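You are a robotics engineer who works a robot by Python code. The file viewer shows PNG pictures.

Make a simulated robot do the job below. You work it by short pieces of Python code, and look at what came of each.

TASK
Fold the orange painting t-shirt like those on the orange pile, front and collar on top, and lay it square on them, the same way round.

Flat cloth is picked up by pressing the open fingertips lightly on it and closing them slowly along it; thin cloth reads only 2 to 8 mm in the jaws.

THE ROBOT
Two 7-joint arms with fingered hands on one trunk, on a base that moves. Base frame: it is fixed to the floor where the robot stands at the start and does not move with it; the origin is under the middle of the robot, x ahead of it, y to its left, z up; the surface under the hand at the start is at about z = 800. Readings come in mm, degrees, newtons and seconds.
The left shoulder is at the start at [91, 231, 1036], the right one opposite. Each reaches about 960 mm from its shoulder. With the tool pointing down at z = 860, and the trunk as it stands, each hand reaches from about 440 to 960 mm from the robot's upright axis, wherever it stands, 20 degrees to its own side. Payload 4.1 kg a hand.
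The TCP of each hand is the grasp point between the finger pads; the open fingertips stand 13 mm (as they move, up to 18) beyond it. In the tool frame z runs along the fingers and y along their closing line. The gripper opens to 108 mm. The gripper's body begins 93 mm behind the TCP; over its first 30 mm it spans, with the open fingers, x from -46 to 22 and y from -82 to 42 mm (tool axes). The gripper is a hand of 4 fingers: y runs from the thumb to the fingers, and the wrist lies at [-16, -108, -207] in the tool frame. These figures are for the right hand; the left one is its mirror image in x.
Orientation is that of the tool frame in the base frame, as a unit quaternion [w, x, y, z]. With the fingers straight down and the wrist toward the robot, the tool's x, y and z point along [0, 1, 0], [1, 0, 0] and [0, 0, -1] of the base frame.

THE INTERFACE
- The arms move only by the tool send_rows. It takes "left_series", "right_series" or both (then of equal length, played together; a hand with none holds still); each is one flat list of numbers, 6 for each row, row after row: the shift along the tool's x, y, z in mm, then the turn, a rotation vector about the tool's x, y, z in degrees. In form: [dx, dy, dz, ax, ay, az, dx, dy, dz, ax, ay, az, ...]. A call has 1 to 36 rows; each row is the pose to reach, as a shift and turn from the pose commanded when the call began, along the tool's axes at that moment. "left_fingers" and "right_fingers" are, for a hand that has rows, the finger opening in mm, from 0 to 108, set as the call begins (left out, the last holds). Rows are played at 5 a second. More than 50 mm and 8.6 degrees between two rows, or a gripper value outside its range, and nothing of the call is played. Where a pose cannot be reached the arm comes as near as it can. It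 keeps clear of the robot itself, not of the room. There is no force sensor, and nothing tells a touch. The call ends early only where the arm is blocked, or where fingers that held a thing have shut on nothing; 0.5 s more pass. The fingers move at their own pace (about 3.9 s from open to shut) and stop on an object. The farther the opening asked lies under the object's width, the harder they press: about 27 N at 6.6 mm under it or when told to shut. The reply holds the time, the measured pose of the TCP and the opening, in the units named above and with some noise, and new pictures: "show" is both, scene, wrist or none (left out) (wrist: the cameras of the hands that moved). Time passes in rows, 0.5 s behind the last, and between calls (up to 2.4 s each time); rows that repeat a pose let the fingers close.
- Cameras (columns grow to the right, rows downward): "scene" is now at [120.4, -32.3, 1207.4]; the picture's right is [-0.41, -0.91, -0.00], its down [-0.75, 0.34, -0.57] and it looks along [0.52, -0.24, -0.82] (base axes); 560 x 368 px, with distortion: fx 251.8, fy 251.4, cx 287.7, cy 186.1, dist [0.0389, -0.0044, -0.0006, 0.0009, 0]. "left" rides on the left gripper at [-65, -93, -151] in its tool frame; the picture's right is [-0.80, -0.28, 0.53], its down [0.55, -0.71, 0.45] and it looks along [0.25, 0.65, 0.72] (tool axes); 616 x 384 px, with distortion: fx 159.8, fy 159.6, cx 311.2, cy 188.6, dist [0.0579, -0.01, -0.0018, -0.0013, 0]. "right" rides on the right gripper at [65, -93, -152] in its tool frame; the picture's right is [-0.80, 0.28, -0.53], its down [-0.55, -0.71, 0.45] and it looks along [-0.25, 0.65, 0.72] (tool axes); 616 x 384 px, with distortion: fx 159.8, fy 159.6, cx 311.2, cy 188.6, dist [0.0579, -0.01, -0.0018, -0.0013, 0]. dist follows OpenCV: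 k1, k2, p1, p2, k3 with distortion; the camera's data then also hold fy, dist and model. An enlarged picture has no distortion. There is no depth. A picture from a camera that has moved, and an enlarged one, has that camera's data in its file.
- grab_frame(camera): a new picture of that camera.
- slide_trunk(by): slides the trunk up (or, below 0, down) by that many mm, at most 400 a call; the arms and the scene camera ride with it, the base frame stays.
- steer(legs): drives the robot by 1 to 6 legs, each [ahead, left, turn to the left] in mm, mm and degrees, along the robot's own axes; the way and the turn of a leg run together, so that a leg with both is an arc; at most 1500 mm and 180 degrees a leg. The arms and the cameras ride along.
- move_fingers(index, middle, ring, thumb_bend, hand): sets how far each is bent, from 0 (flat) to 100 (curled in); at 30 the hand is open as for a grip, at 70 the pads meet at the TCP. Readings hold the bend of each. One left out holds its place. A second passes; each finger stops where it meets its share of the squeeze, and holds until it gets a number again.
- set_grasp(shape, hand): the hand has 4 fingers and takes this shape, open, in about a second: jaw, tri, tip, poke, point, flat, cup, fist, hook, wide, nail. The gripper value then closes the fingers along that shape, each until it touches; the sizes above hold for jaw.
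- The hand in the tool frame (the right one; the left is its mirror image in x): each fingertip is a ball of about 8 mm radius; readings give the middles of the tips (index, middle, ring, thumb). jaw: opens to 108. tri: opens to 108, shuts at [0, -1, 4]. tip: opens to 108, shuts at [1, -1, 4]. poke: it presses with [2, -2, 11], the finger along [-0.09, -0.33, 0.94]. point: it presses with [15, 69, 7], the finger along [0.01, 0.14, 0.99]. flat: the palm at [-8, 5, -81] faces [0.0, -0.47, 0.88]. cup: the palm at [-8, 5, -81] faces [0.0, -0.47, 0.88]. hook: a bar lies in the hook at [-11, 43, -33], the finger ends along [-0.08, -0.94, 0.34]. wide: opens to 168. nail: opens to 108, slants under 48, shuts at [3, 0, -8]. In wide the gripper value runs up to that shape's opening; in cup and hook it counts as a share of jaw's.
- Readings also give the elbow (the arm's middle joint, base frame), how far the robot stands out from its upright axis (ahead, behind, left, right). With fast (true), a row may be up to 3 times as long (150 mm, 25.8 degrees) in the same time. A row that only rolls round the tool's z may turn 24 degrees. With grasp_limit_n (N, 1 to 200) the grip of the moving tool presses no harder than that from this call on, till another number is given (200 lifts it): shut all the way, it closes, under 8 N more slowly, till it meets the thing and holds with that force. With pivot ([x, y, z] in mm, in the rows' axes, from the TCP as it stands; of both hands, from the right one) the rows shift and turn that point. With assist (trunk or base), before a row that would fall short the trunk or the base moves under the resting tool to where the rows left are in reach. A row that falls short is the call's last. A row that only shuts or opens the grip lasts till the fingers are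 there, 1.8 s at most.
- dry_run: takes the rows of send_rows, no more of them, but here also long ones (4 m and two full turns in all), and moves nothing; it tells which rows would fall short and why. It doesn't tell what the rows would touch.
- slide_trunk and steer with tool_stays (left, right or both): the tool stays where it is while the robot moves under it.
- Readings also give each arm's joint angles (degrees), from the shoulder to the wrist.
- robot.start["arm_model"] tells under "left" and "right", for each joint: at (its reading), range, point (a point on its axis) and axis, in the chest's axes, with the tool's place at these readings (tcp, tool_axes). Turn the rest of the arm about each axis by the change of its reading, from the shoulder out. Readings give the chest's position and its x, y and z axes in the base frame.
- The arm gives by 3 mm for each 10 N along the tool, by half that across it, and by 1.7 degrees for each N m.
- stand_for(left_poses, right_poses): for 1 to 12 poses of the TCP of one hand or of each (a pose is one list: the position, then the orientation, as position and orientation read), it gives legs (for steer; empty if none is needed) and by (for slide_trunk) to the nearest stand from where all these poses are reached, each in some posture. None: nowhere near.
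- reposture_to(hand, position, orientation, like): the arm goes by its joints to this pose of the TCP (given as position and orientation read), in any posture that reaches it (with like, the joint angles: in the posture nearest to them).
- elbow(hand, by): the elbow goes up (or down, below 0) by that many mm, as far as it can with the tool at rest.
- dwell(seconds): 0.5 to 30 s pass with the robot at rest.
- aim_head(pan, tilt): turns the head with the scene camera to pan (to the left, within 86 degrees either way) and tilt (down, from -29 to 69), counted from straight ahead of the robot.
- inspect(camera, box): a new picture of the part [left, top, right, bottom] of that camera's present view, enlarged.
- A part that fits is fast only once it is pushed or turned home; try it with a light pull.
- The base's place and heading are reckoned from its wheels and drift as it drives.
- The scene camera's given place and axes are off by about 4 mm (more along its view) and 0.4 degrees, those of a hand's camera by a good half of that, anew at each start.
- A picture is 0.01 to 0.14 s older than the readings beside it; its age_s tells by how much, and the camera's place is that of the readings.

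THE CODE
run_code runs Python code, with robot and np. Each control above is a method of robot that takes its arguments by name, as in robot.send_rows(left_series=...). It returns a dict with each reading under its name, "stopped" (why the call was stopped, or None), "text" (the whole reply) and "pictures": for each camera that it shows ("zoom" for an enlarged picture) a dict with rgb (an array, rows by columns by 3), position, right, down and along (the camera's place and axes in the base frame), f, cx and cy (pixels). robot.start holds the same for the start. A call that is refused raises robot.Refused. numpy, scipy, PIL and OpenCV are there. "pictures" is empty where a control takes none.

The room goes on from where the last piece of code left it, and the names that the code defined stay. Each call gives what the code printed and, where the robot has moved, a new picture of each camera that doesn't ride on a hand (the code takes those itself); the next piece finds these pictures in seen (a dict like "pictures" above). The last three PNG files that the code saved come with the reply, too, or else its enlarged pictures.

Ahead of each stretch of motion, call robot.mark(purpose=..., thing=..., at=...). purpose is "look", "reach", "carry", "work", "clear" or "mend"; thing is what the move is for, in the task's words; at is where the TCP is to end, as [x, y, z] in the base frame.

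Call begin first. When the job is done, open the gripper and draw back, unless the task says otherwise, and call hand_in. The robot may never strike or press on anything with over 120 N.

Request:
begin()

```text
The code runs in /workdir/runs/start0.
clock: 0.0
left_position: [674.4, -7.8, 1109.1]
left_orientation: [-0.001, 0.707, 0.707, 0.0]
left_gripper_width: 107.7
left_shape: jaw
left_bend: [30.0, 30.0, 30.0, 30.0]
left_fingertips: [[-8.4, 60.6, 4.0], [9.9, 62.3, 3.9], [29.0, 61.9, -0.1], [6.5, -60.9, 1.7]]
left_joint angles: [106.4, 37.9, -61.5, 92.0, 75.2, -97.5, 74.4]
left_elbow: [440.0, 301.0, 1181.0]
right_position: [392.3, -402.7, 1020.8]
right_orientation: [0.001, 0.706, 0.708, 0.0]
right_gripper_width: 107.9
right_shape: jaw
right_bend: [30.0, 30.0, 30.0, 30.0]
right_fingertips: [[8.8, 61.0, 3.7], [-9.7, 62.1, 3.9], [-27.4, 61.7, -0.1], [-8.0, -60.2, 1.7]]
right_joint angles: [-2.5, 93.1, 45.9, 120.5, -84.5, 94.0, -148.0]
right_elbow: [88.0, -621.0, 1052.0]
trunk travel left (down, up): [-516.0, 424.0]
robot x, y, heading: [-0.6, 3.6, 0.4]
stands out: [760.0, 290.0, 370.0, 690.0]
chest position: [3.4, -1.9, 1008.8]
chest axes: [[1.0, 0.0, -0.0033], [0.0, 1.0, 0.0018], [0.0033, -0.0018, 1.0]]
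head pan, tilt: [-24.4, 55.0]
at 0 s; pictures: scene
```

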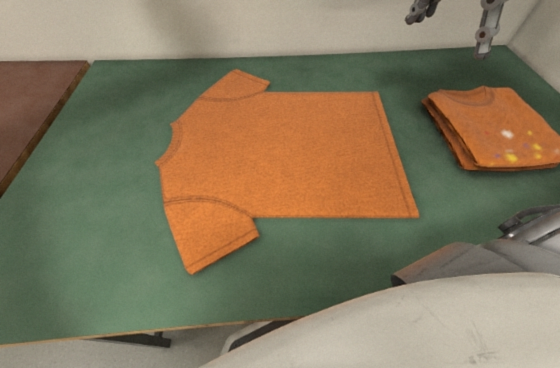

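```python
import json
print(robot.start.keys())
print({k:v for k,v in robot.start.items() if k not in('pictures','text')})
p=robot.start['pictures']['scene']
print({k:v for k,v in p.items() if k!='rgb'})
from PIL import Image
r=robot.inspect(camera='scene',box=[400,60,560,200])
Image.fromarray(r['pictures']['zoom']['rgb']).save('a.png')
r=robot.inspect(camera='scene',box=[140,50,440,290])
Image.fromarray(r['pictures']['zoom']['rgb']).save('b.png')
print({k:v for k,v in r['pictures']['zoom'].items() if k!='rgb'}, r['pictures']['zoom']['rgb'].shape)
l=robot.grab_frame(camera='left');rr=robot.grab_frame(camera='right')
Image.fromarray(np.vstack([l['pictures']['left']['rgb'],rr['pictures']['right']['rgb']])).save('c.png')
```

```text
dict_keys(['stopped', 'text', 'clock', 'left_position', 'left_orientation', 'left_gripper_width', 'left_shape', 'left_bend', 'left_fingertips', 'left_joint angles', 'left_elbow', 'right_position', 'right_orientation', 'right_gripper_width', 'right_shape', 'right_bend', 'right_fingertips', 'right_joint angles', 'right_elbow', 'trunk travel left (down, up)', 'robot x, y, heading', 'stands out', 'chest position', 'chest axes', 'head pan, tilt', 'pictures', 'arm_model'])
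{'stopped': None, 'clock': 0.0, 'left_position': [674.4, -7.8, 1109.1], 'left_orientation': [-0.001, 0.707, 0.707, 0.0], 'left_gripper_width': 107.7, 'left_shape': 'jaw', 'left_bend': [30.0, 30.0, 30.0, 30.0], 'left_fingertips': [[-8.4, 60.6, 4.0], [9.9, 62.3, 3.9], [29.0, 61.9, -0.1], [6.5, -60.9, 1.7]], 'left_joint angles': [106.4, 37.9, -61.5, 92.0, 75.2, -97.5, 74.4], 'left_elbow': [440.0, 301.0, 1181.0], 'right_position': [392.3, -402.7, 1020.8], 'right_orientation': [0.001, 0.706, 0.708, 0.0], 'right_gripper_width': 107.9, 'right_shape': 'jaw', 'right_bend': [30.0, 30.0, 30.0, 30.0], 'right_fingertips': [[8.8, 61.0, 3.7], [-9.7, 62.1, 3.9], [-27.4, 61.7, -0.1], [-8.0, -60.2, 1.7]], 'right_joint angles': [-2.5, 93.1, 45.9, 120.5, -84.5, 94.0, -148.0], 'right_elbow': [88.0, -621.0, 1052.0], 'trunk travel left (down, up)': [-516.0, 424.0], 'robot x, y, heading': [-0.6, 3.6, 0.4], 'stands out': [760.0, 290.0, 370.0, 690.0], 'chest position': [3.4, -1.9, 1008.8], 'chest axes': [[1.0, 0.0, -0.0033], [0.0, 1.0, 0.0018], [0.0033, -0.0018, 1.0]], 'head pan, tilt': [-24.4, 55.0], 'arm_model': {'left': {'at': [106.36, 37.94, -61.49, 91.99, 75.21, -97.55, 74.45], 'range': [[-66.0, 170.0], [-23.0, 147.0], [-147.0, 147.0], [2.0, 144.0], [-164.0, 164.0], [-115.0, 115.0], [-172.0, 172.0]], 'point': [[66.7, 167.5, 0.2], [87.4, 232.9, 26.8], [190.4, 262.9, 68.0], [435.7, 303.2, 173.0], [478.1, 209.6, 213.0], [557.7, 13.0, 311.2], [591.0, 12.9, 267.5]], 'axis': [[0.001, -0.9559, -0.2938], [-0.2847, -0.2819, 0.9162], [-0.8961, -0.2614, -0.3588], [0.4128, -0.193, -0.8902], [-0.1322, 0.9543, -0.2682], [-0.766, -0.2701, -0.5833], [-0.6063, 0.0018, 0.7953]], 'slides': [False, False, False, False, False, False, False], 'tcp': [667.1, -3.7, 104.9], 'tool_axes': [[-0.0005, 1.0, -0.0026], [1.0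, 0.0005, 0.0056], [0.0056, -0.0026, -1.0]]}, 'right': {'at': [-2.48, 93.11, 45.89, 120.48, -84.47, 93.97, -147.98], 'range': [[-66.0, 170.0], [-23.0, 147.0], [-147.0, 147.0], [2.0, 144.0], [-164.0, 164.0], [-115.0, 115.0], [-172.0, 172.0]], 'point': [[66.7, -163.8, 0.8], [65.7, -237.4, 1.0], [64.5, -352.1, 7.4], [84.4, -618.6, 44.3], [162.1, -589.0, 116.7], [275.7, -414.2, 222.4], [309.1, -414.4, 178.7]], 'axis': [[-0.001, -0.9548, 0.2973], [-0.9992, 0.0128, 0.0379], [-0.0107, -0.9984, 0.0563], [-0.6906, 0.0481, 0.7217], [0.6287, 0.5332, 0.5661], [-0.4225, 0.8453, -0.3271], [0.6078, -0.0035, -0.7941]], 'slides': [False, False, False, False, False, False, False], 'tcp': [385.5, -398.9, 16.2], 'tool_axes': [[-0.0017, 1.0, -0.0057], [1.0, 0.0018, 0.0075], [0.0075, -0.0057, -1.0]]}}}
{'position': array([ 120.4,  -32.3, 1207.4]), 'right': array([-4.128e-01, -9.108e-01, -3.000e-04]), 'down': array([-0.7478,  0.3391, -0.5708]), 'along': array([ 0.5201, -0.2354, -0.8211]), 'f': 251.8, 'cx': 287.7, 'cy': 186.1, 'fy': 251.4, 'dist': array([ 0.0389, -0.0044, -0.0006,  0.0009,  0.    ]), 'model': 'radial', 'age_s': 0.026}
{'position': array([ 120.4,  -32.3, 1207.4]), 'right': array([-4.128e-01, -9.108e-01, -3.000e-04]), 'down': array([-0.7478,  0.3391, -0.5708]), 'along': array([ 0.5201, -0.2354, -0.8211]), 'f': 390.1, 'cx': 276.9, 'cy': 208.6, 'age_s': 0.026} (369, 560, 3)
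at 0 s; pictures: a.png, b.png, c.png
```

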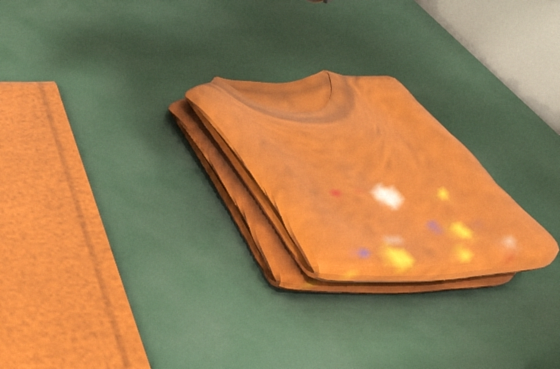

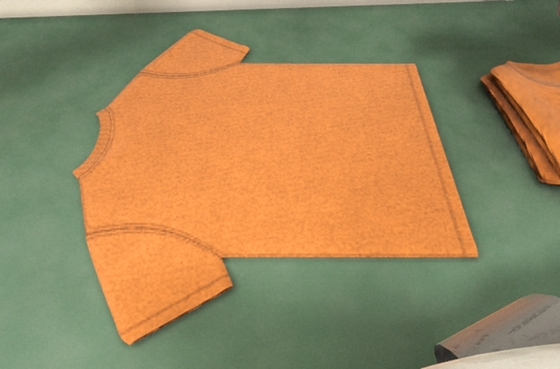

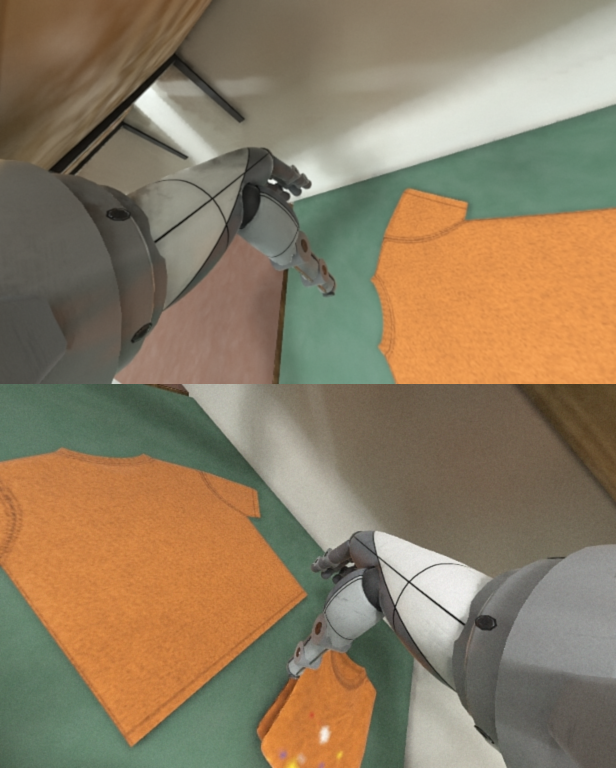

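```python
import cv2
from PIL import Image, ImageDraw
def proj(p,P):
    P=np.asarray(P,float); d=P-p['position']
    x=d@p['right'];y=d@p['down'];z=d@p['along']
    z=np.where(z<1,np.nan,z)
    x=x/z;y=y/z
    if 'dist' in p and p['dist'] is not None:
        k1,k2,p1,p2,k3=p['dist'];r2=x*x+y*y
        r2=np.where(r2>6,np.nan,r2)
        f=1+k1*r2+k2*r2**2+k3*r2**3
        x,y=x*f+2*p1*x*y+p2*(r2+2*x*x), y*f+p1*(r2+2*y*y)+2*p2*x*y
    return np.stack([p['f']*x+p['cx'],p.get('fy',p['f'])*y+p['cy']],-1)
def ray(p,uv):
    u,v=uv
    x=(u-p['cx'])/p['f'];y=(v-p['cy'])/p.get('fy',p['f'])
    if 'dist' in p and p['dist'] is not None:
        K=np.array([[p['f'],0,p['cx']],[0,p.get('fy',p['f']),p['cy']],[0,0,1]])
        q=cv2.undistortPointsIter(np.array([[[u,v]]],float),K,np.array(p['dist'],float),None,None,(3,50,1e-9))[0,0]
        x,y=q
    d=p['right']*x+p['down']*y+p['along']
    return d/np.linalg.norm(d)
def hit(p,uv,z=800):
    d=ray(p,uv);return p['position']+d*(z-p['position'][2])/d[2]
def tri(obs):
    A=np.zeros((3,3));b=np.zeros(3)
    for p,uv in obs:
        d=ray(p,uv);M=np.eye(3)-np.outer(d,d);A+=M;b+=M@p['position']
    X=np.linalg.solve(A,b)
    return X,[np.linalg.norm(np.cross(X-p['position'],ray(p,uv))) for p,uv in obs]
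def top(p,xr=(150,950),yr=(-800,300),z=800,s=1.0,grid=100):
    xs=np.arange(xr[1],xr[0],-1/s);ys=np.arange(yr[1],yr[0],-1/s)
    X,Y=np.meshgrid(xs,ys,indexing='ij')
    uv=proj(p,np.stack([X,Y,np.full_like(X,z)],-1)).astype(np.float32)
    uv=np.nan_to_num(uv,nan=-10)
    im=cv2.remap(p['rgb'],uv[...,0],uv[...,1],cv2.INTER_CUBIC)
    im=Image.fromarray(im);d=ImageDraw.Draw(im,'RGBA')
    if grid:
      for x in range(int(np.ceil(xr[0]/grid))*grid,int(xr[1])+1,grid):
        r=(xr[1]-x)*s;d.line([(0,r),(im.size[0],r)],fill=(255,255,255,70));d.text((2,r),str(x),fill=(255,255,0,255))
      for y in range(int(np.ceil(yr[0]/grid))*grid,int(yr[1])+1,grid):
        c=(yr[1]-y)*s;d.line([(c,0),(c,im.size[1])],fill=(255,255,255,70));d.text((c+2,2),str(y),fill=(255,255,0,255))
    return im
S0=robot.grab_frame(camera='scene')['pictures']['scene']
L0=l['pictures']['left'];R0=rr['pictures']['right']
top(S0).save('a.png');top(L0).save('b.png');top(R0).save('c.png')
```

```text
at 0 s; pictures: a.png, b.png, c.png
```

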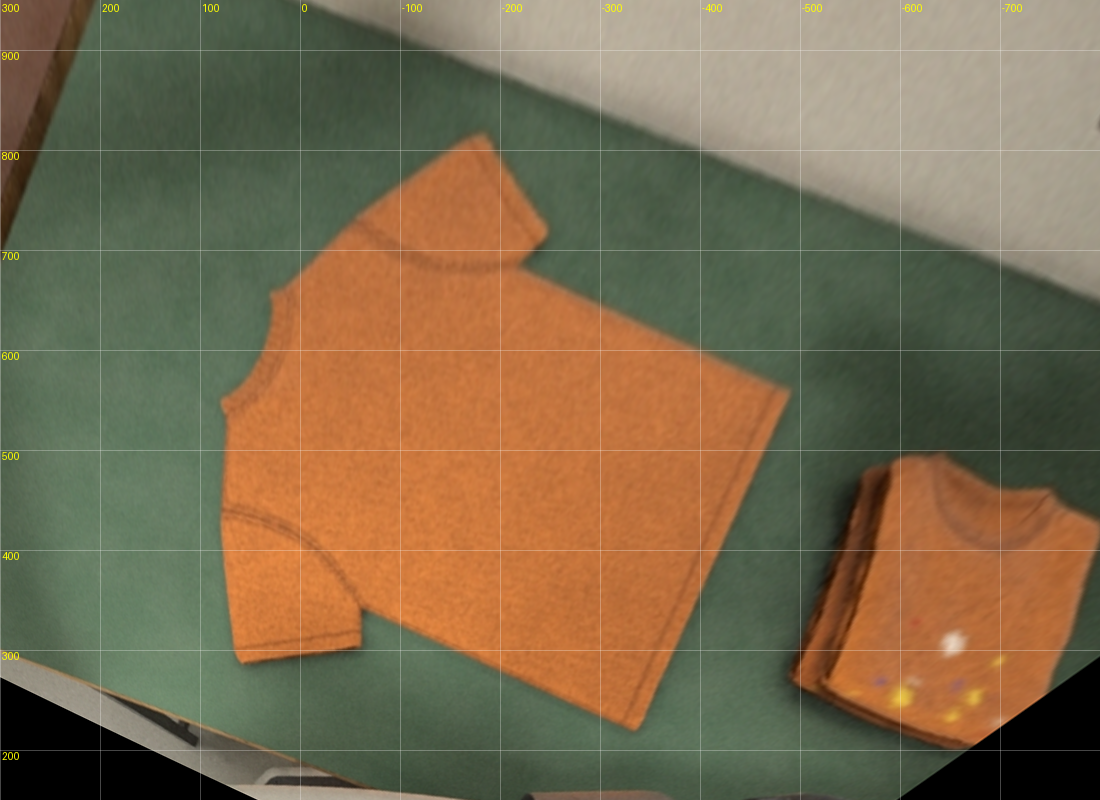

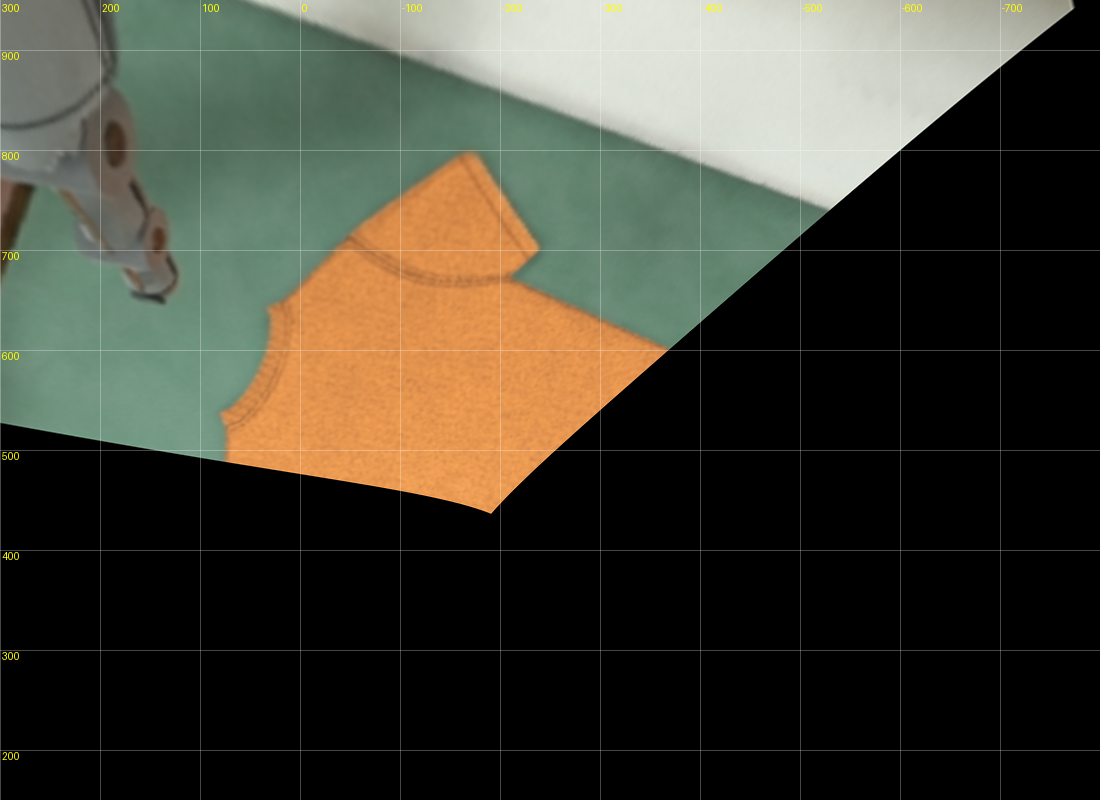

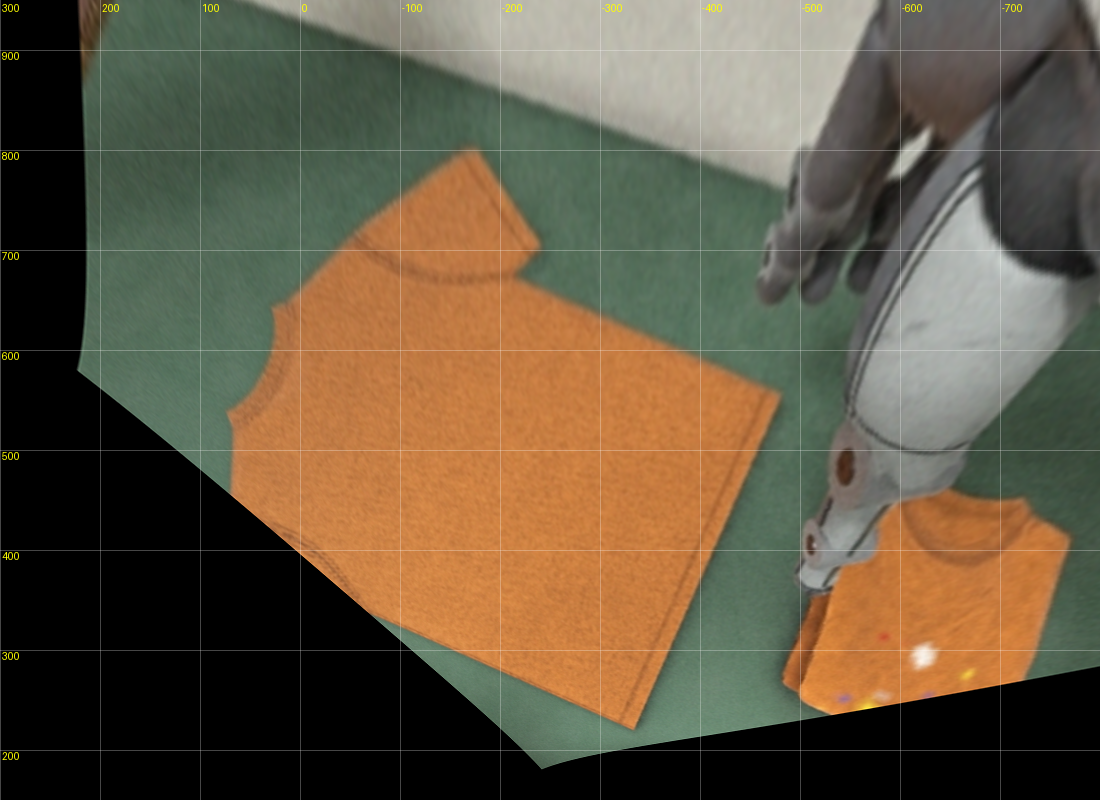

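```python
def t2uv(p,c,r,xr=(150,950),yr=(-800,300),z=800,s=1):
    return proj(p,[xr[1]-r/s,yr[1]-c/s,z])
pts={'far sleeve top':[(S0,(484,133)),(L0,(473,151)),(R0,(475,146))],
'far sleeve low':[(S0,(548,233)),(L0,(540,248)),(R0,(541,244))],
'far pit':[(S0,(521,266)),(L0,(512,279)),(R0,(516,276))],
'collar far':[(S0,(271,294)),(L0,(268,308)),(R0,(273,308))],
'collar near':[(S0,(221,402)),(L0,(219,412)),(R0,(226,411))],
'hem far':[(S0,(791,391)),(R0,(782,395))],
'hem near':[(S0,(637,731)),(R0,(635,730))],
'white':[(S0,(953,643)),(R0,(923,656))],
'red':[(S0,(916,622)),(R0,(884,636))],
'pile collar r':[(S0,(1050,489)),(R0,(1025,498))],
'pile bottom':[(S0,(791,679)),(R0,(782,682))],
}
for k,o in pts.items():
    X,e=tri([(p,t2uv(p,*q)) for p,q in o]);print(k,X.round(1),np.round(e,1))
r=robot.inspect(camera='scene',box=[410,70,560,185]);Image.fromarray(r['pictures']['zoom']['rgb']).resize((1120,738),Image.LANCZOS).save('a.png')
r=robot.inspect(camera='right',box=[220,250,420,384]);Image.fromarray(r['pictures']['zoom']['rgb']).resize((1232,768),Image.LANCZOS).save('b.png')
```

```text
far sleeve top [ 795.7 -176.3  808.7] [4.7 5.1 2.7]
far sleeve low [ 700.6 -240.9  807.5] [3.5 3.4 2.5]
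far pit [ 670.9 -215.   805.5] [3.9 4.5 2.9]
collar far [642.3  28.  805.2] [4.2 2.9 4.8]
collar near [540.   77.2 803. ] [3.4 3.1 4.5]
hem far [ 546.4 -477.4  812.1] [0.3 0.3]
hem near [ 219.5 -335.5  801.2] [0.9 0.9]
white [ 292.8 -598.5  834.2] [2.2 2.2]
red [ 310.8 -561.2  836.8] [2.2 2.2]
pile collar r [ 438.  -695.8  829.6] [2.4 2.4]
pile bottom [ 268.  -478.7  810.2] [1. 1.]
at 0 s; pictures: a.png, b.png
```

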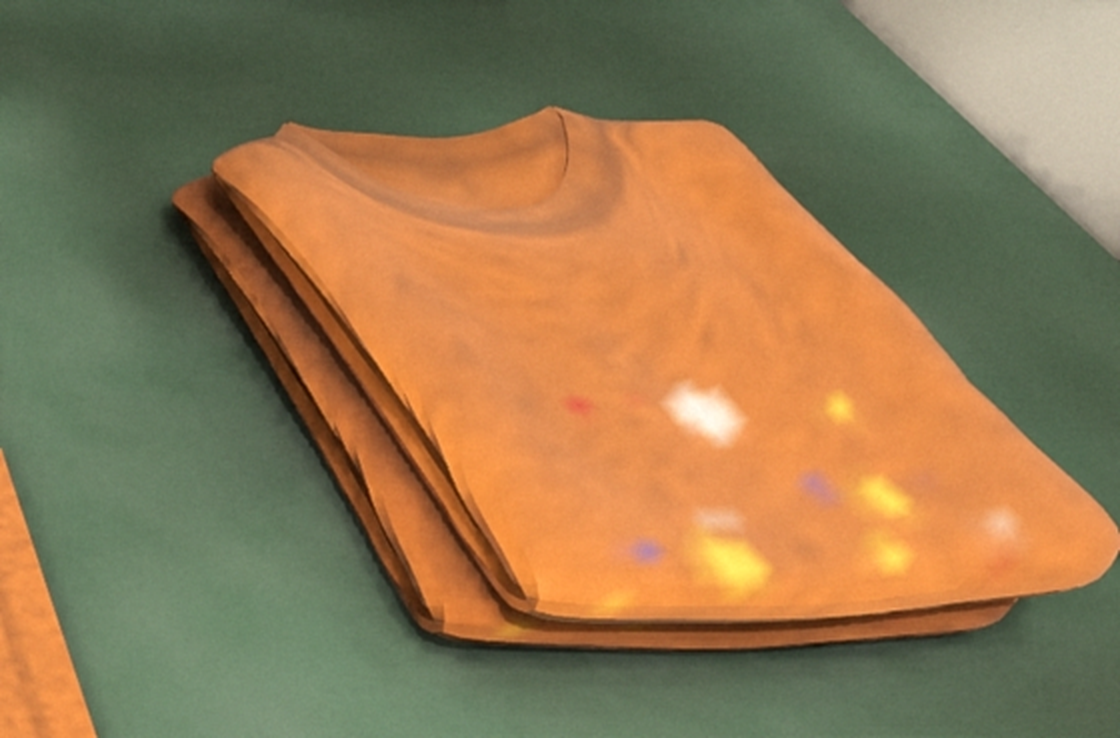

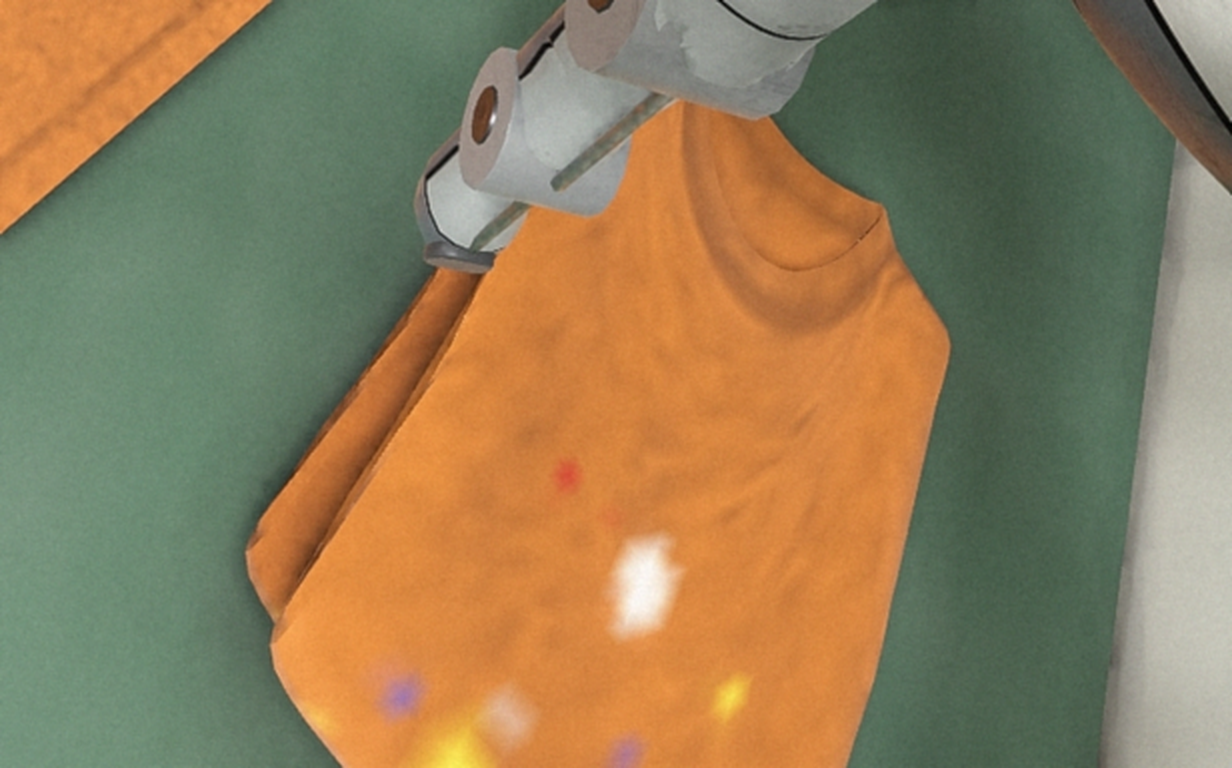

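```python
from scipy.spatial.transform import Rotation as Rot, Slerp
from scipy.optimize import least_squares
AM=robot.start['arm_model']
def fk(h,q):
    m=AM[h];R=np.eye(3);t=np.zeros(3);pts=[]
    for i in range(7):
        p=np.array(m['point'][i]);ax=np.array(m['axis'][i]);ax=ax/np.linalg.norm(ax)
        pts.append(R@p+t)
        Ri=Rot.from_rotvec(ax*np.radians(q[i]-m['at'][i])).as_matrix()
        t=t+R@(p-Ri@p);R=R@Ri
    return R@np.array(m['tcp'])+t, R@np.array(m['tool_axes']).T, np.array(pts)
def ori(yaw,pitch=0,roll=0):
    # yaw: heading of tool y (thumb->fingers); pitch>0: fingertips point toward tool +y
    R0_=np.array([[0,1,0],[1,0,0],[0,0,-1.]]).T
    return (Rot.from_euler('z',yaw,degrees=True)*Rot.from_euler('y',-pitch,degrees=True)*Rot.from_euler('x',roll,degrees=True)).as_matrix()@R0_
def quat(R):
    x,y,z,w=Rot.from_matrix(R).as_quat();return [w,x,y,z]
def q2R(q): return Rot.from_quat([q[1],q[2],q[3],q[0]]).as_matrix()
def ik(h,P,R,stand,q0,w=0.02):
    # stand: x,y,heading,chest z
    Rb=Rot.from_euler('z',stand[2],degrees=True).as_matrix()
    Pc=Rb.T@(np.array(P)-np.array([stand[0],stand[1],stand[3]]))-np.array([4,0,0]);Rc=Rb.T@R
    rg=np.array(AM[h]['range']);q0=np.clip(q0,rg[:,0]+3.01,rg[:,1]-3.01)
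    def f(q):
        p,Rq,_=fk(h,q)
        return np.r_[p-Pc,np.degrees(Rot.from_matrix(Rc.T@Rq).as_rotvec())*4,w*(q-q0)]
    s=least_squares(f,q0,bounds=(rg[:,0]+3,rg[:,1]-3),max_nfev=60)
    e=f(s.x);return s.x,np.linalg.norm(e[:3]),np.linalg.norm(e[3:6])/4
C=np.array([489,-177.5,0]);TH=-23.7
def SF(a,b,z):
    t=np.radians(TH);return C+a*np.array([np.cos(t),np.sin(t),0])+b*np.array([-np.sin(t),np.cos(t),0])+np.array([0,0,z])
def pose(P,R): return list(map(float,P))+list(map(float,quat(R)))
Lp=[pose(SF(262,120,815),ori(TH)),pose(SF(100,120,970),ori(TH)),pose(SF(-65,120,825),ori(TH,30))]
Rp=[pose(SF(165,-232,815),ori(TH)),pose(SF(100,-232,880),ori(TH)),pose(SF(35,-232,825),ori(TH,30))]
print(robot.stand_for(left_poses=Lp,right_poses=Rp)['text'])
Lp2=[pose(SF(-262,120,815),ori(TH)),pose(SF(-100,120,970),ori(TH)),pose(SF(65,120,825),ori(TH,-20))]
Rp2=[pose(SF(-165,-232,815),ori(TH)),pose(SF(-100,-232,880),ori(TH)),pose(SF(-35,-232,825),ori(TH,-20))]
print(robot.stand_for(left_poses=Lp+Lp2,right_poses=Rp+Rp2)['text'])
qL=np.array(robot.start['left_joint angles']);qR=np.array(robot.start['right_joint angles'])
for back in (520,600,680):
  for cz in (1009,1150,1250):
    st=list(SF(-back,-55,0)[:2])+[TH,cz]
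    out=[]
    for h,ps,q in(('left',Lp+Lp2,qL),('right',Rp+Rp2,qR)):
        for p_ in ps:
            q,e1,e2=ik(h,p_[:3],q2R(p_[3:]),st,q);out.append(int(e1+4*e2))
    print(back,cz,out)
```

```text
legs: [[75.0, -75.0, 0.0], [0.0, 0.0, -15.0]]
by: 200.0
legs: [[-75.0, -300.0, 0.0], [0.0, 0.0, -15.0]]
by: 0.0
520 1009 [0, 0, 82, 180, 208, 105, 0, 0, 5, 81, 7, 0]
520 1150 [0, 0, 0, 108, 108, 7, 0, 0, 50, 61, 21, 0]
520 1250 [0, 0, 0, 23, 28, 0, 0, 0, 58, 1, 0, 0]
600 1009 [0, 0, 9, 148, 163, 10, 0, 0, 0, 8, 0, 0]
600 1150 [0, 0, 0, 67, 71, 0, 0, 0, 48, 0, 0, 0]
600 1250 [0, 0, 0, 0, 0, 0, 0, 0, 53, 0, 0, 0]
680 1009 [15, 0, 0, 135, 0, 0, 0, 0, 0, 0, 0, 0]
680 1150 [32, 0, 0, 56, 0, 0, 0, 0, 21, 0, 0, 0]
680 1250 [62, 137, 327, 516, 333, 62, 0, 0, 47, 0, 0, 0]
at 0 s; pictures: scene
```

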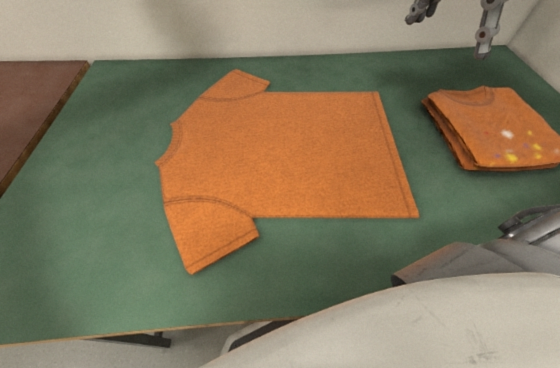

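```python
def follow(h,path,st,q,n=4,w=0.05):
    out=[];worst=0;P0,R0_=None,None;qs=[]
    for P,R in path:
        if P0 is None:
            p,Rq,_=fk(h,q);Rb=Rot.from_euler('z',st[2],degrees=True).as_matrix()
            P0=Rb@(p+[4,0,0])+[st[0],st[1],st[3]];R0_=Rb@Rq
        sl=Slerp([0,1],Rot.from_matrix([R0_,R]));e=0
        for t in np.linspace(0,1,n+1)[1:]:
            q,e1,e2=ik(h,P0+(np.array(P)-P0)*t,sl(t).as_matrix(),st,q,w);e=max(e,e1+4*e2)
        out.append(int(e));qs.append(q.round().astype(int));P0=np.array(P);R0_=R
    return out,qs
LP=[(p_[:3],q2R(p_[3:])) for p_ in Lp+Lp2];RP=[(p_[:3],q2R(p_[3:])) for p_ in Rp+Rp2]
for back,bb,cz in ((600,-55,1250),(640,-55,1250),(640,-55,1200),(600,-55,1300),(640,-100,1200),(560,-55,1300)):
    st=list(SF(-back,bb,0)[:2])+[TH,cz]
    o1,q1=follow('left',LP,st,qL);o2,q2=follow('right',RP,st,qR)
    print(back,bb,cz,o1,o2)
    if back==600 and cz==1250:
        print(np.array(q1));print(np.array(q2))
```

```text
600 -55 1250 [0, 0, 0, 1, 1, 0] [338, 316, 290, 260, 190, 242]
[[  66   24  -82   45   52  -39   54]
 [  66   54  -76  108   41  -69   79]
 [  32   51  -87  117  -35  -76  108]
 [ -11   33  -52  141  -20  -87   54]
 [  18  -18   -6  133  -24 -112   -5]
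 [  36   -9    7   79  -10  -96    5]]
[[ -63  144   43  107 -132   16  -86]
 [ -63  144   45  109 -124   19  -92]
 [ -63  144   44  123 -161   33  -60]
 [ -63  144   38  135 -152   32  -61]
 [ -63  144   44  128 -139   31  -73]
 [ -63  144   37  114  -99   18 -113]]
640 -55 1250 [18, 0, 0, 0, 0, 0] [365, 343, 303, 271, 198, 264]
640 -55 1200 [2, 0, 0, 4, 20, 0] [333, 311, 259, 228, 156, 227]
600 -55 1300 [0, 0, 0, 0, 0, 0] [373, 351, 337, 306, 235, 282]
640 -100 1200 [1, 0, 0, 21, 22, 0] [357, 336, 285, 257, 189, 255]
560 -55 1300 [0, 0, 0, 0, 1, 0] [349, 328, 327, 299, 231, 264]
at 0 s; pictures: none, as the robot has not moved
```

```python
rng=np.random.default_rng(0)
def multi(h,P,R,st,n=25):
    rg=np.array(AM[h]['range']);sol=[]
    for i in range(n):
        q0=rg[:,0]+(rg[:,1]-rg[:,0])*(0.15+0.7*rng.random(7))
        q,e1,e2=ik(h,P,R,st,q0,0.005)
        if e1+4*e2<2:
            _,_,pts=fk(h,q);sol.append((q.round().astype(int),pts[3].round(),np.min(np.minimum(q-rg[:,0],rg[:,1]-q)).round()))
    return sol
st=list(SF(-600,-55,0)[:2])+[TH,1250]
for s in sorted(multi('right',*RP[0],st),key=lambda s:s[0][2]):print(s)
print()
for s in sorted(multi('right',*RP[3],st),key=lambda s:s[0][2]):print(s)
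import inspect as _i
print([m for m in dir(robot) if not m.startswith('_')])
```

```text
(array([  76,   41, -111,   80,   37,  -37,   97]), array([ 437., -382.,  -42.]), np.float64(36.0))
(array([  71,   41, -103,   80,   37,  -41,   91]), array([ 428., -392.,  -65.]), np.float64(44.0))
(array([  70,   41, -101,   80,   36,  -42,   89]), array([ 425., -394.,  -71.]), np.float64(46.0))
(array([  72,   40,  -91,   62, -121,   39, -122]), array([ 436., -377.,  -55.]), np.float64(43.0))
(array([  67,   40,  -80,   62, -126,   43, -127]), array([ 425., -388.,  -84.]), np.float64(38.0))
(array([  64,   40,  -75,   63, -128,   45, -128]), array([ 420., -391.,  -94.]), np.float64(36.0))
(array([ 54,  37, -71,  79,  31, -55,  68]), array([ 388., -397., -160.]), np.float64(60.0))
(array([ 47,  32, -57,  78,  26, -60,  57]), array([ 368., -379., -205.]), np.float64(55.0))
(array([  54,   36,  -53,   64, -139,   54, -139]), array([ 395., -392., -153.]), np.float64(25.0))
(array([ 41,  25, -43,  76,  20, -64,  47]), array([ 350., -348., -244.]), np.float64(48.0))
(array([  48,   32,  -39,   65, -147,   59, -147]), array([ 377., -380., -192.]), np.float64(17.0))
(array([ 39,  21, -36,  75,  16, -66,  41]), array([ 342., -328., -260.]), np.float64(44.0))
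(array([ 38,  19, -32,  75,  14, -67,  38]), array([ 338., -314., -268.]), np.float64(42.0))
(array([ 38,  17, -30,  74,  13, -67,  36]), array([ 336., -308., -271.]), np.float64(40.0))
(array([  40,   21,  -15,   67, -161,   65, -162]), array([ 348., -334., -252.]), np.float64(3.0))
(array([ 36,   1,  -5,  71,  -3, -69,  16]), array([ 322., -212., -292.]), np.float64(24.0))
(array([ 89, -20, 125,  61, -62, -36, -46]), array([409., -37., -65.]), np.float64(3.0))
(array([ 89, -20, 125,  61, -62, -36, -46]), array([409., -37., -65.]), np.float64(3.0))
(array([ 89, -20, 125,  61, -62, -36, -46]), array([409., -37., -65.]), np.float64(3.0))
(array([ 91, -20, 143,  80, 144,  35,  94]), array([405., -30., -59.]), np.float64(3.0))
(array([ 91, -20, 143,  80, 144,  35,  94]), array([405., -30., -59.]), np.float64(3.0))

(array([  58,   57, -115,  135,   -1,  -78,  120]), array([ 344., -500.,  -89.]), np.float64(9.0))
(array([  71,   53, -105,  131, -160,   75,  -66]), array([ 396., -457.,  -33.]), np.float64(4.0))
(array([  66,   55,  -99,  131, -160,   76,  -71]), array([ 380., -473.,  -51.]), np.float64(4.0))
(array([ 42,  58, -96, 135,  -1, -81, 105]), array([ 289., -520., -148.]), np.float64(9.0))
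(array([ 39,  57, -92, 135,  -1, -81, 102]), array([ 278., -521., -159.]), np.float64(9.0))
(array([ 35,  57, -88, 135,  -1, -82,  99]), array([ 264., -522., -174.]), np.float64(9.0))
(array([ 34,  56, -86, 135,  -1, -82,  98]), array([ 259., -521., -179.]), np.float64(9.0))
(array([ 27,  54, -78, 135,  -1, -83,  90]), array([ 230., -518., -209.]), np.float64(9.0))
(array([ 27,  54, -77, 135,  -1, -83,  90]), array([ 229., -517., -210.]), np.float64(9.0))
(array([ 22,  52, -72, 135,  -2, -84,  85]), array([ 211., -512., -229.]), np.float64(9.0))
(array([ 20,  51, -69, 134,  -2, -84,  83]), array([ 200., -508., -239.]), np.float64(10.0))
(array([ 14,  47, -62, 134,  -3, -85,  75]), array([ 172., -493., -267.]), np.float64(10.0))
(array([  5,  37, -50, 133,  -5, -86,  61]), array([ 120., -448., -316.]), np.float64(11.0))
(array([  1,  32, -45, 133,  -6, -87,  54]), array([  98., -422., -335.]), np.float64(11.0))
(array([ -3,  25, -40, 132,  -8, -87,  45]), array([  73., -381., -355.]), np.float64(12.0))
(array([ -3,  24, -39, 132,  -9, -87,  43]), array([  69., -373., -358.]), np.float64(12.0))
(array([-13, -16, -15, 129, -19, -83,  -2]), array([  23., -127., -364.]), np.float64(7.0))
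(array([-13, -20, -12, 129, -20, -82,  -7]), array([  26., -101., -356.]), np.float64(3.0))
['Refused', 'start']
at 0 s; pictures: none, as the robot has not moved
```

```python
last={}
def upd(r):
    global last
    last={**last,**{k:v for k,v in r.items() if k!='pictures'}}
    if r.get('stopped'):print('STOPPED',r['stopped'])
    return r
upd(robot.start)
def leg_to(x,y,hd):
    x0,y0,h0=last['robot x, y, heading'];dh=hd-h0
    d=Rot.from_euler('z',-(h0+dh/2),degrees=True).apply([x-x0,y-y0,0])
    k=np.sinc(np.radians(dh)/2/np.pi)
    return [float(d[0]/k),float(d[1]/k),float(dh)]
robot.mark(purpose='reach',thing='far side of the orange t-shirt',at=[float(v) for v in SF(262,120,815)])
r=upd(robot.slide_trunk(by=240));print(r['text'])
t=SF(-600,-55,0);lg=leg_to(t[0],t[1],TH);print(lg)
r=upd(robot.steer(legs=[lg]));print(r['text'])
r=upd(robot.aim_head(pan=-8,tilt=58));S1=r['pictures']['scene']
top(S1,xr=(0,950),yr=(-900,300)).save('a.png')
```

```text
STOPPED the arm was blocked; the commanded pose is now the measured one
clock: 1.6
left_position: [669.7, -8.6, 1155.2]
left_orientation: [0.022, 0.711, 0.702, 0.025]
left_gripper_width: 107.7
left_shape: jaw
left_bend: [30.0, 30.0, 30.0, 30.0]
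left_fingertips: [[-8.4, 60.6, 4.0], [9.9, 62.3, 3.9], [29.0, 61.9, -0.1], [6.5, -60.9, 1.7]]
left_joint angles: [103.8, 39.3, -62.5, 98.3, 70.5, -95.8, 77.8]
left_elbow: [442.0, 314.0, 1233.0]
right_position: [388.4, -403.0, 1089.8]
right_orientation: [0.002, 0.706, 0.708, 0.001]
right_gripper_width: 107.9
right_shape: jaw
right_bend: [30.0, 30.0, 30.0, 30.0]
right_fingertips: [[8.8, 61.0, 3.7], [-9.7, 62.1, 3.9], [-27.4, 61.7, -0.1], [-8.0, -60.2, 1.7]]
right_joint angles: [-2.1, 93.0, 46.1, 120.4, -84.3, 94.5, -148.0]
right_elbow: [88.0, -621.0, 1117.0]
trunk travel left (down, up): [-578.0, 362.0]
robot x, y, heading: [-0.8, 3.5, 0.4]
stands out: [750.0, 290.0, 380.0, 690.0]
chest position: [1.2, -1.9, 1074.9]
chest axes: [[1.0, -0.0004, -0.0012], [0.0004, 1.0, 0.0016], [0.0012, -0.0016, 1.0]]
head pan, tilt: [-24.4, 55.0]
stopped: the arm was blocked; the commanded pose is now the measured one
[-82.60955881677549, -6.944740075263307, -24.099999999999998]
clock: 3.7
left_position: [528.4, -270.9, 1153.2]
left_orientation: [0.016, 0.841, 0.54, 0.014]
left_gripper_width: 107.7
left_shape: jaw
left_bend: [30.0, 30.0, 30.0, 30.0]
left_fingertips: [[-8.4, 60.6, 4.0], [9.9, 62.3, 3.9], [29.0, 61.9, -0.1], [6.5, -60.9, 1.7]]
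left_joint angles: [104.1, 38.9, -62.4, 97.0, 71.7, -96.2, 77.0]
left_elbow: [449.0, 115.0, 1233.0]
right_position: [111.5, -517.6, 1088.6]
right_orientation: [0.0, 0.838, 0.545, 0.0]
right_gripper_width: 107.9
right_shape: jaw
right_bend: [30.0, 30.0, 30.0, 30.0]
right_fingertips: [[8.8, 61.0, 3.7], [-9.7, 62.1, 3.9], [-27.4, 61.7, -0.1], [-8.0, -60.2, 1.7]]
right_joint angles: [-2.1, 93.3, 45.8, 120.1, -84.2, 94.2, -148.1]
right_elbow: [-254.0, -593.0, 1118.0]
trunk travel left (down, up): [-581.0, 359.0]
robot x, y, heading: [-84.7, 9.1, -23.8]
stands out: [750.0, 290.0, 370.0, 690.0]
chest position: [-80.5, 7.1, 1073.8]
chest axes: [[0.9135, -0.4068, -0.0028], [0.4068, 0.9135, 0.0021], [0.0017, -0.003, 1.0]]
head pan, tilt: [-24.4, 55.0]
at 5 s; pictures: scene, a.png
```

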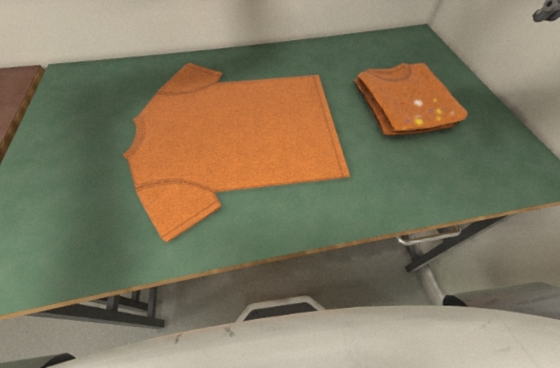

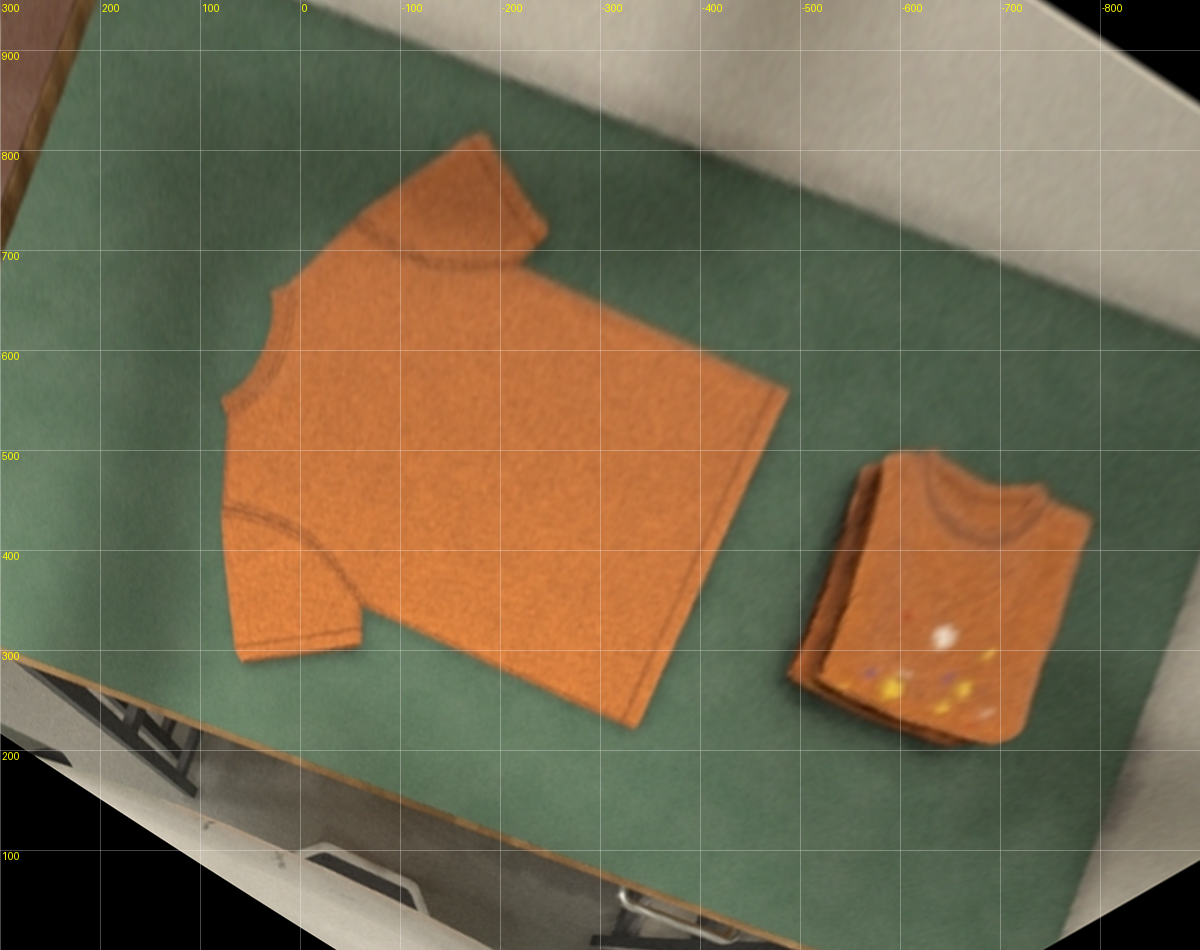

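```python
L1=robot.grab_frame(camera='left')['pictures']['left'];R1=robot.grab_frame(camera='right')['pictures']['right']
Image.fromarray(np.vstack([L1['rgb'],R1['rgb']])).save('c.png')
robot.mark(purpose='look',thing='what blocked the left arm above the table',at=last['left_position'])
r=upd(robot.aim_head(pan=0,tilt=0));S2=r['pictures']['scene']
Image.fromarray(S2['rgb']).resize((1120,736),Image.LANCZOS).save('a.png')
print({k:v for k,v in S2.items() if k!='rgb'})
```

```text
{'position': array([  49.9,  -51.2, 1357.5]), 'right': array([-0.4065, -0.9137, -0.0018]), 'down': array([-0.0041,  0.0038, -1.    ]), 'along': array([ 0.9136, -0.4065, -0.0053]), 'f': 251.8, 'cx': 287.7, 'cy': 186.1, 'fy': 251.4, 'dist': array([ 0.0389, -0.0044, -0.0006,  0.0009,  0.    ]), 'model': 'radial', 'age_s': 0.021}
at 7 s; pictures: scene, c.png, a.png
```

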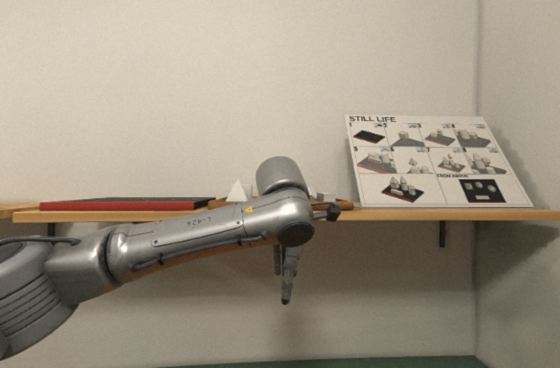

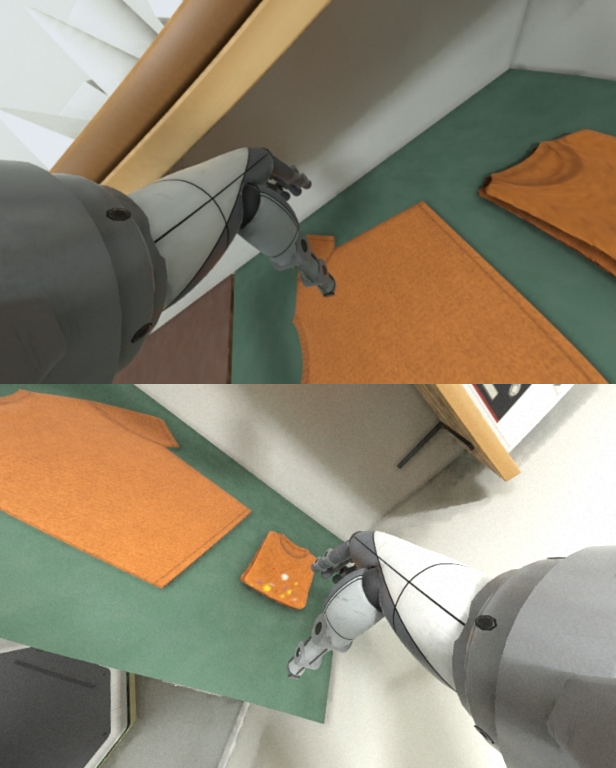

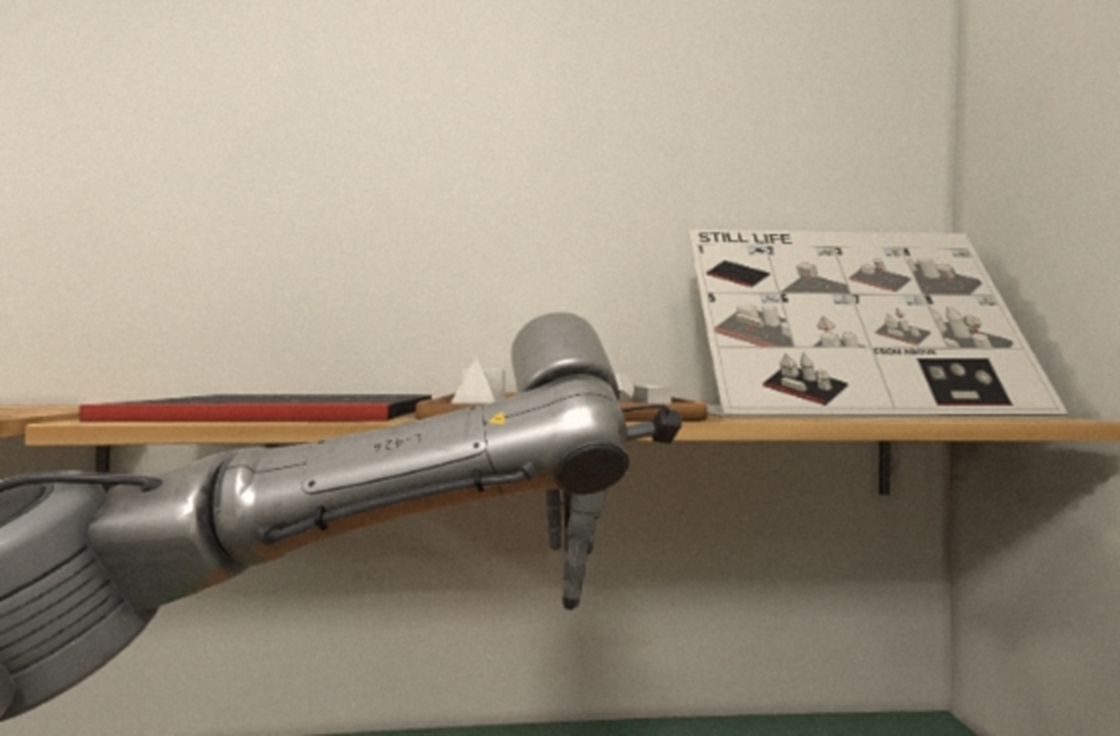

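```python
Image.fromarray(L1['rgb']).resize((1232,768),Image.LANCZOS).save('a.png')
Image.fromarray(R1['rgb']).resize((1232,768),Image.LANCZOS).save('b.png')
r=robot.inspect(camera='scene',box=[180,130,400,275]);Image.fromarray(r['pictures']['zoom']['rgb']).resize((1120,738),Image.LANCZOS).save('c.png')
for p in (L0,L1,R1):print(p['position'])
```

```text
[ 583.6  -72.8 1259.9]
[ 414.  -289.2 1299.2]
[  53.7 -420.1 1240.2]
at 7 s; pictures: a.png, b.png, c.png
```

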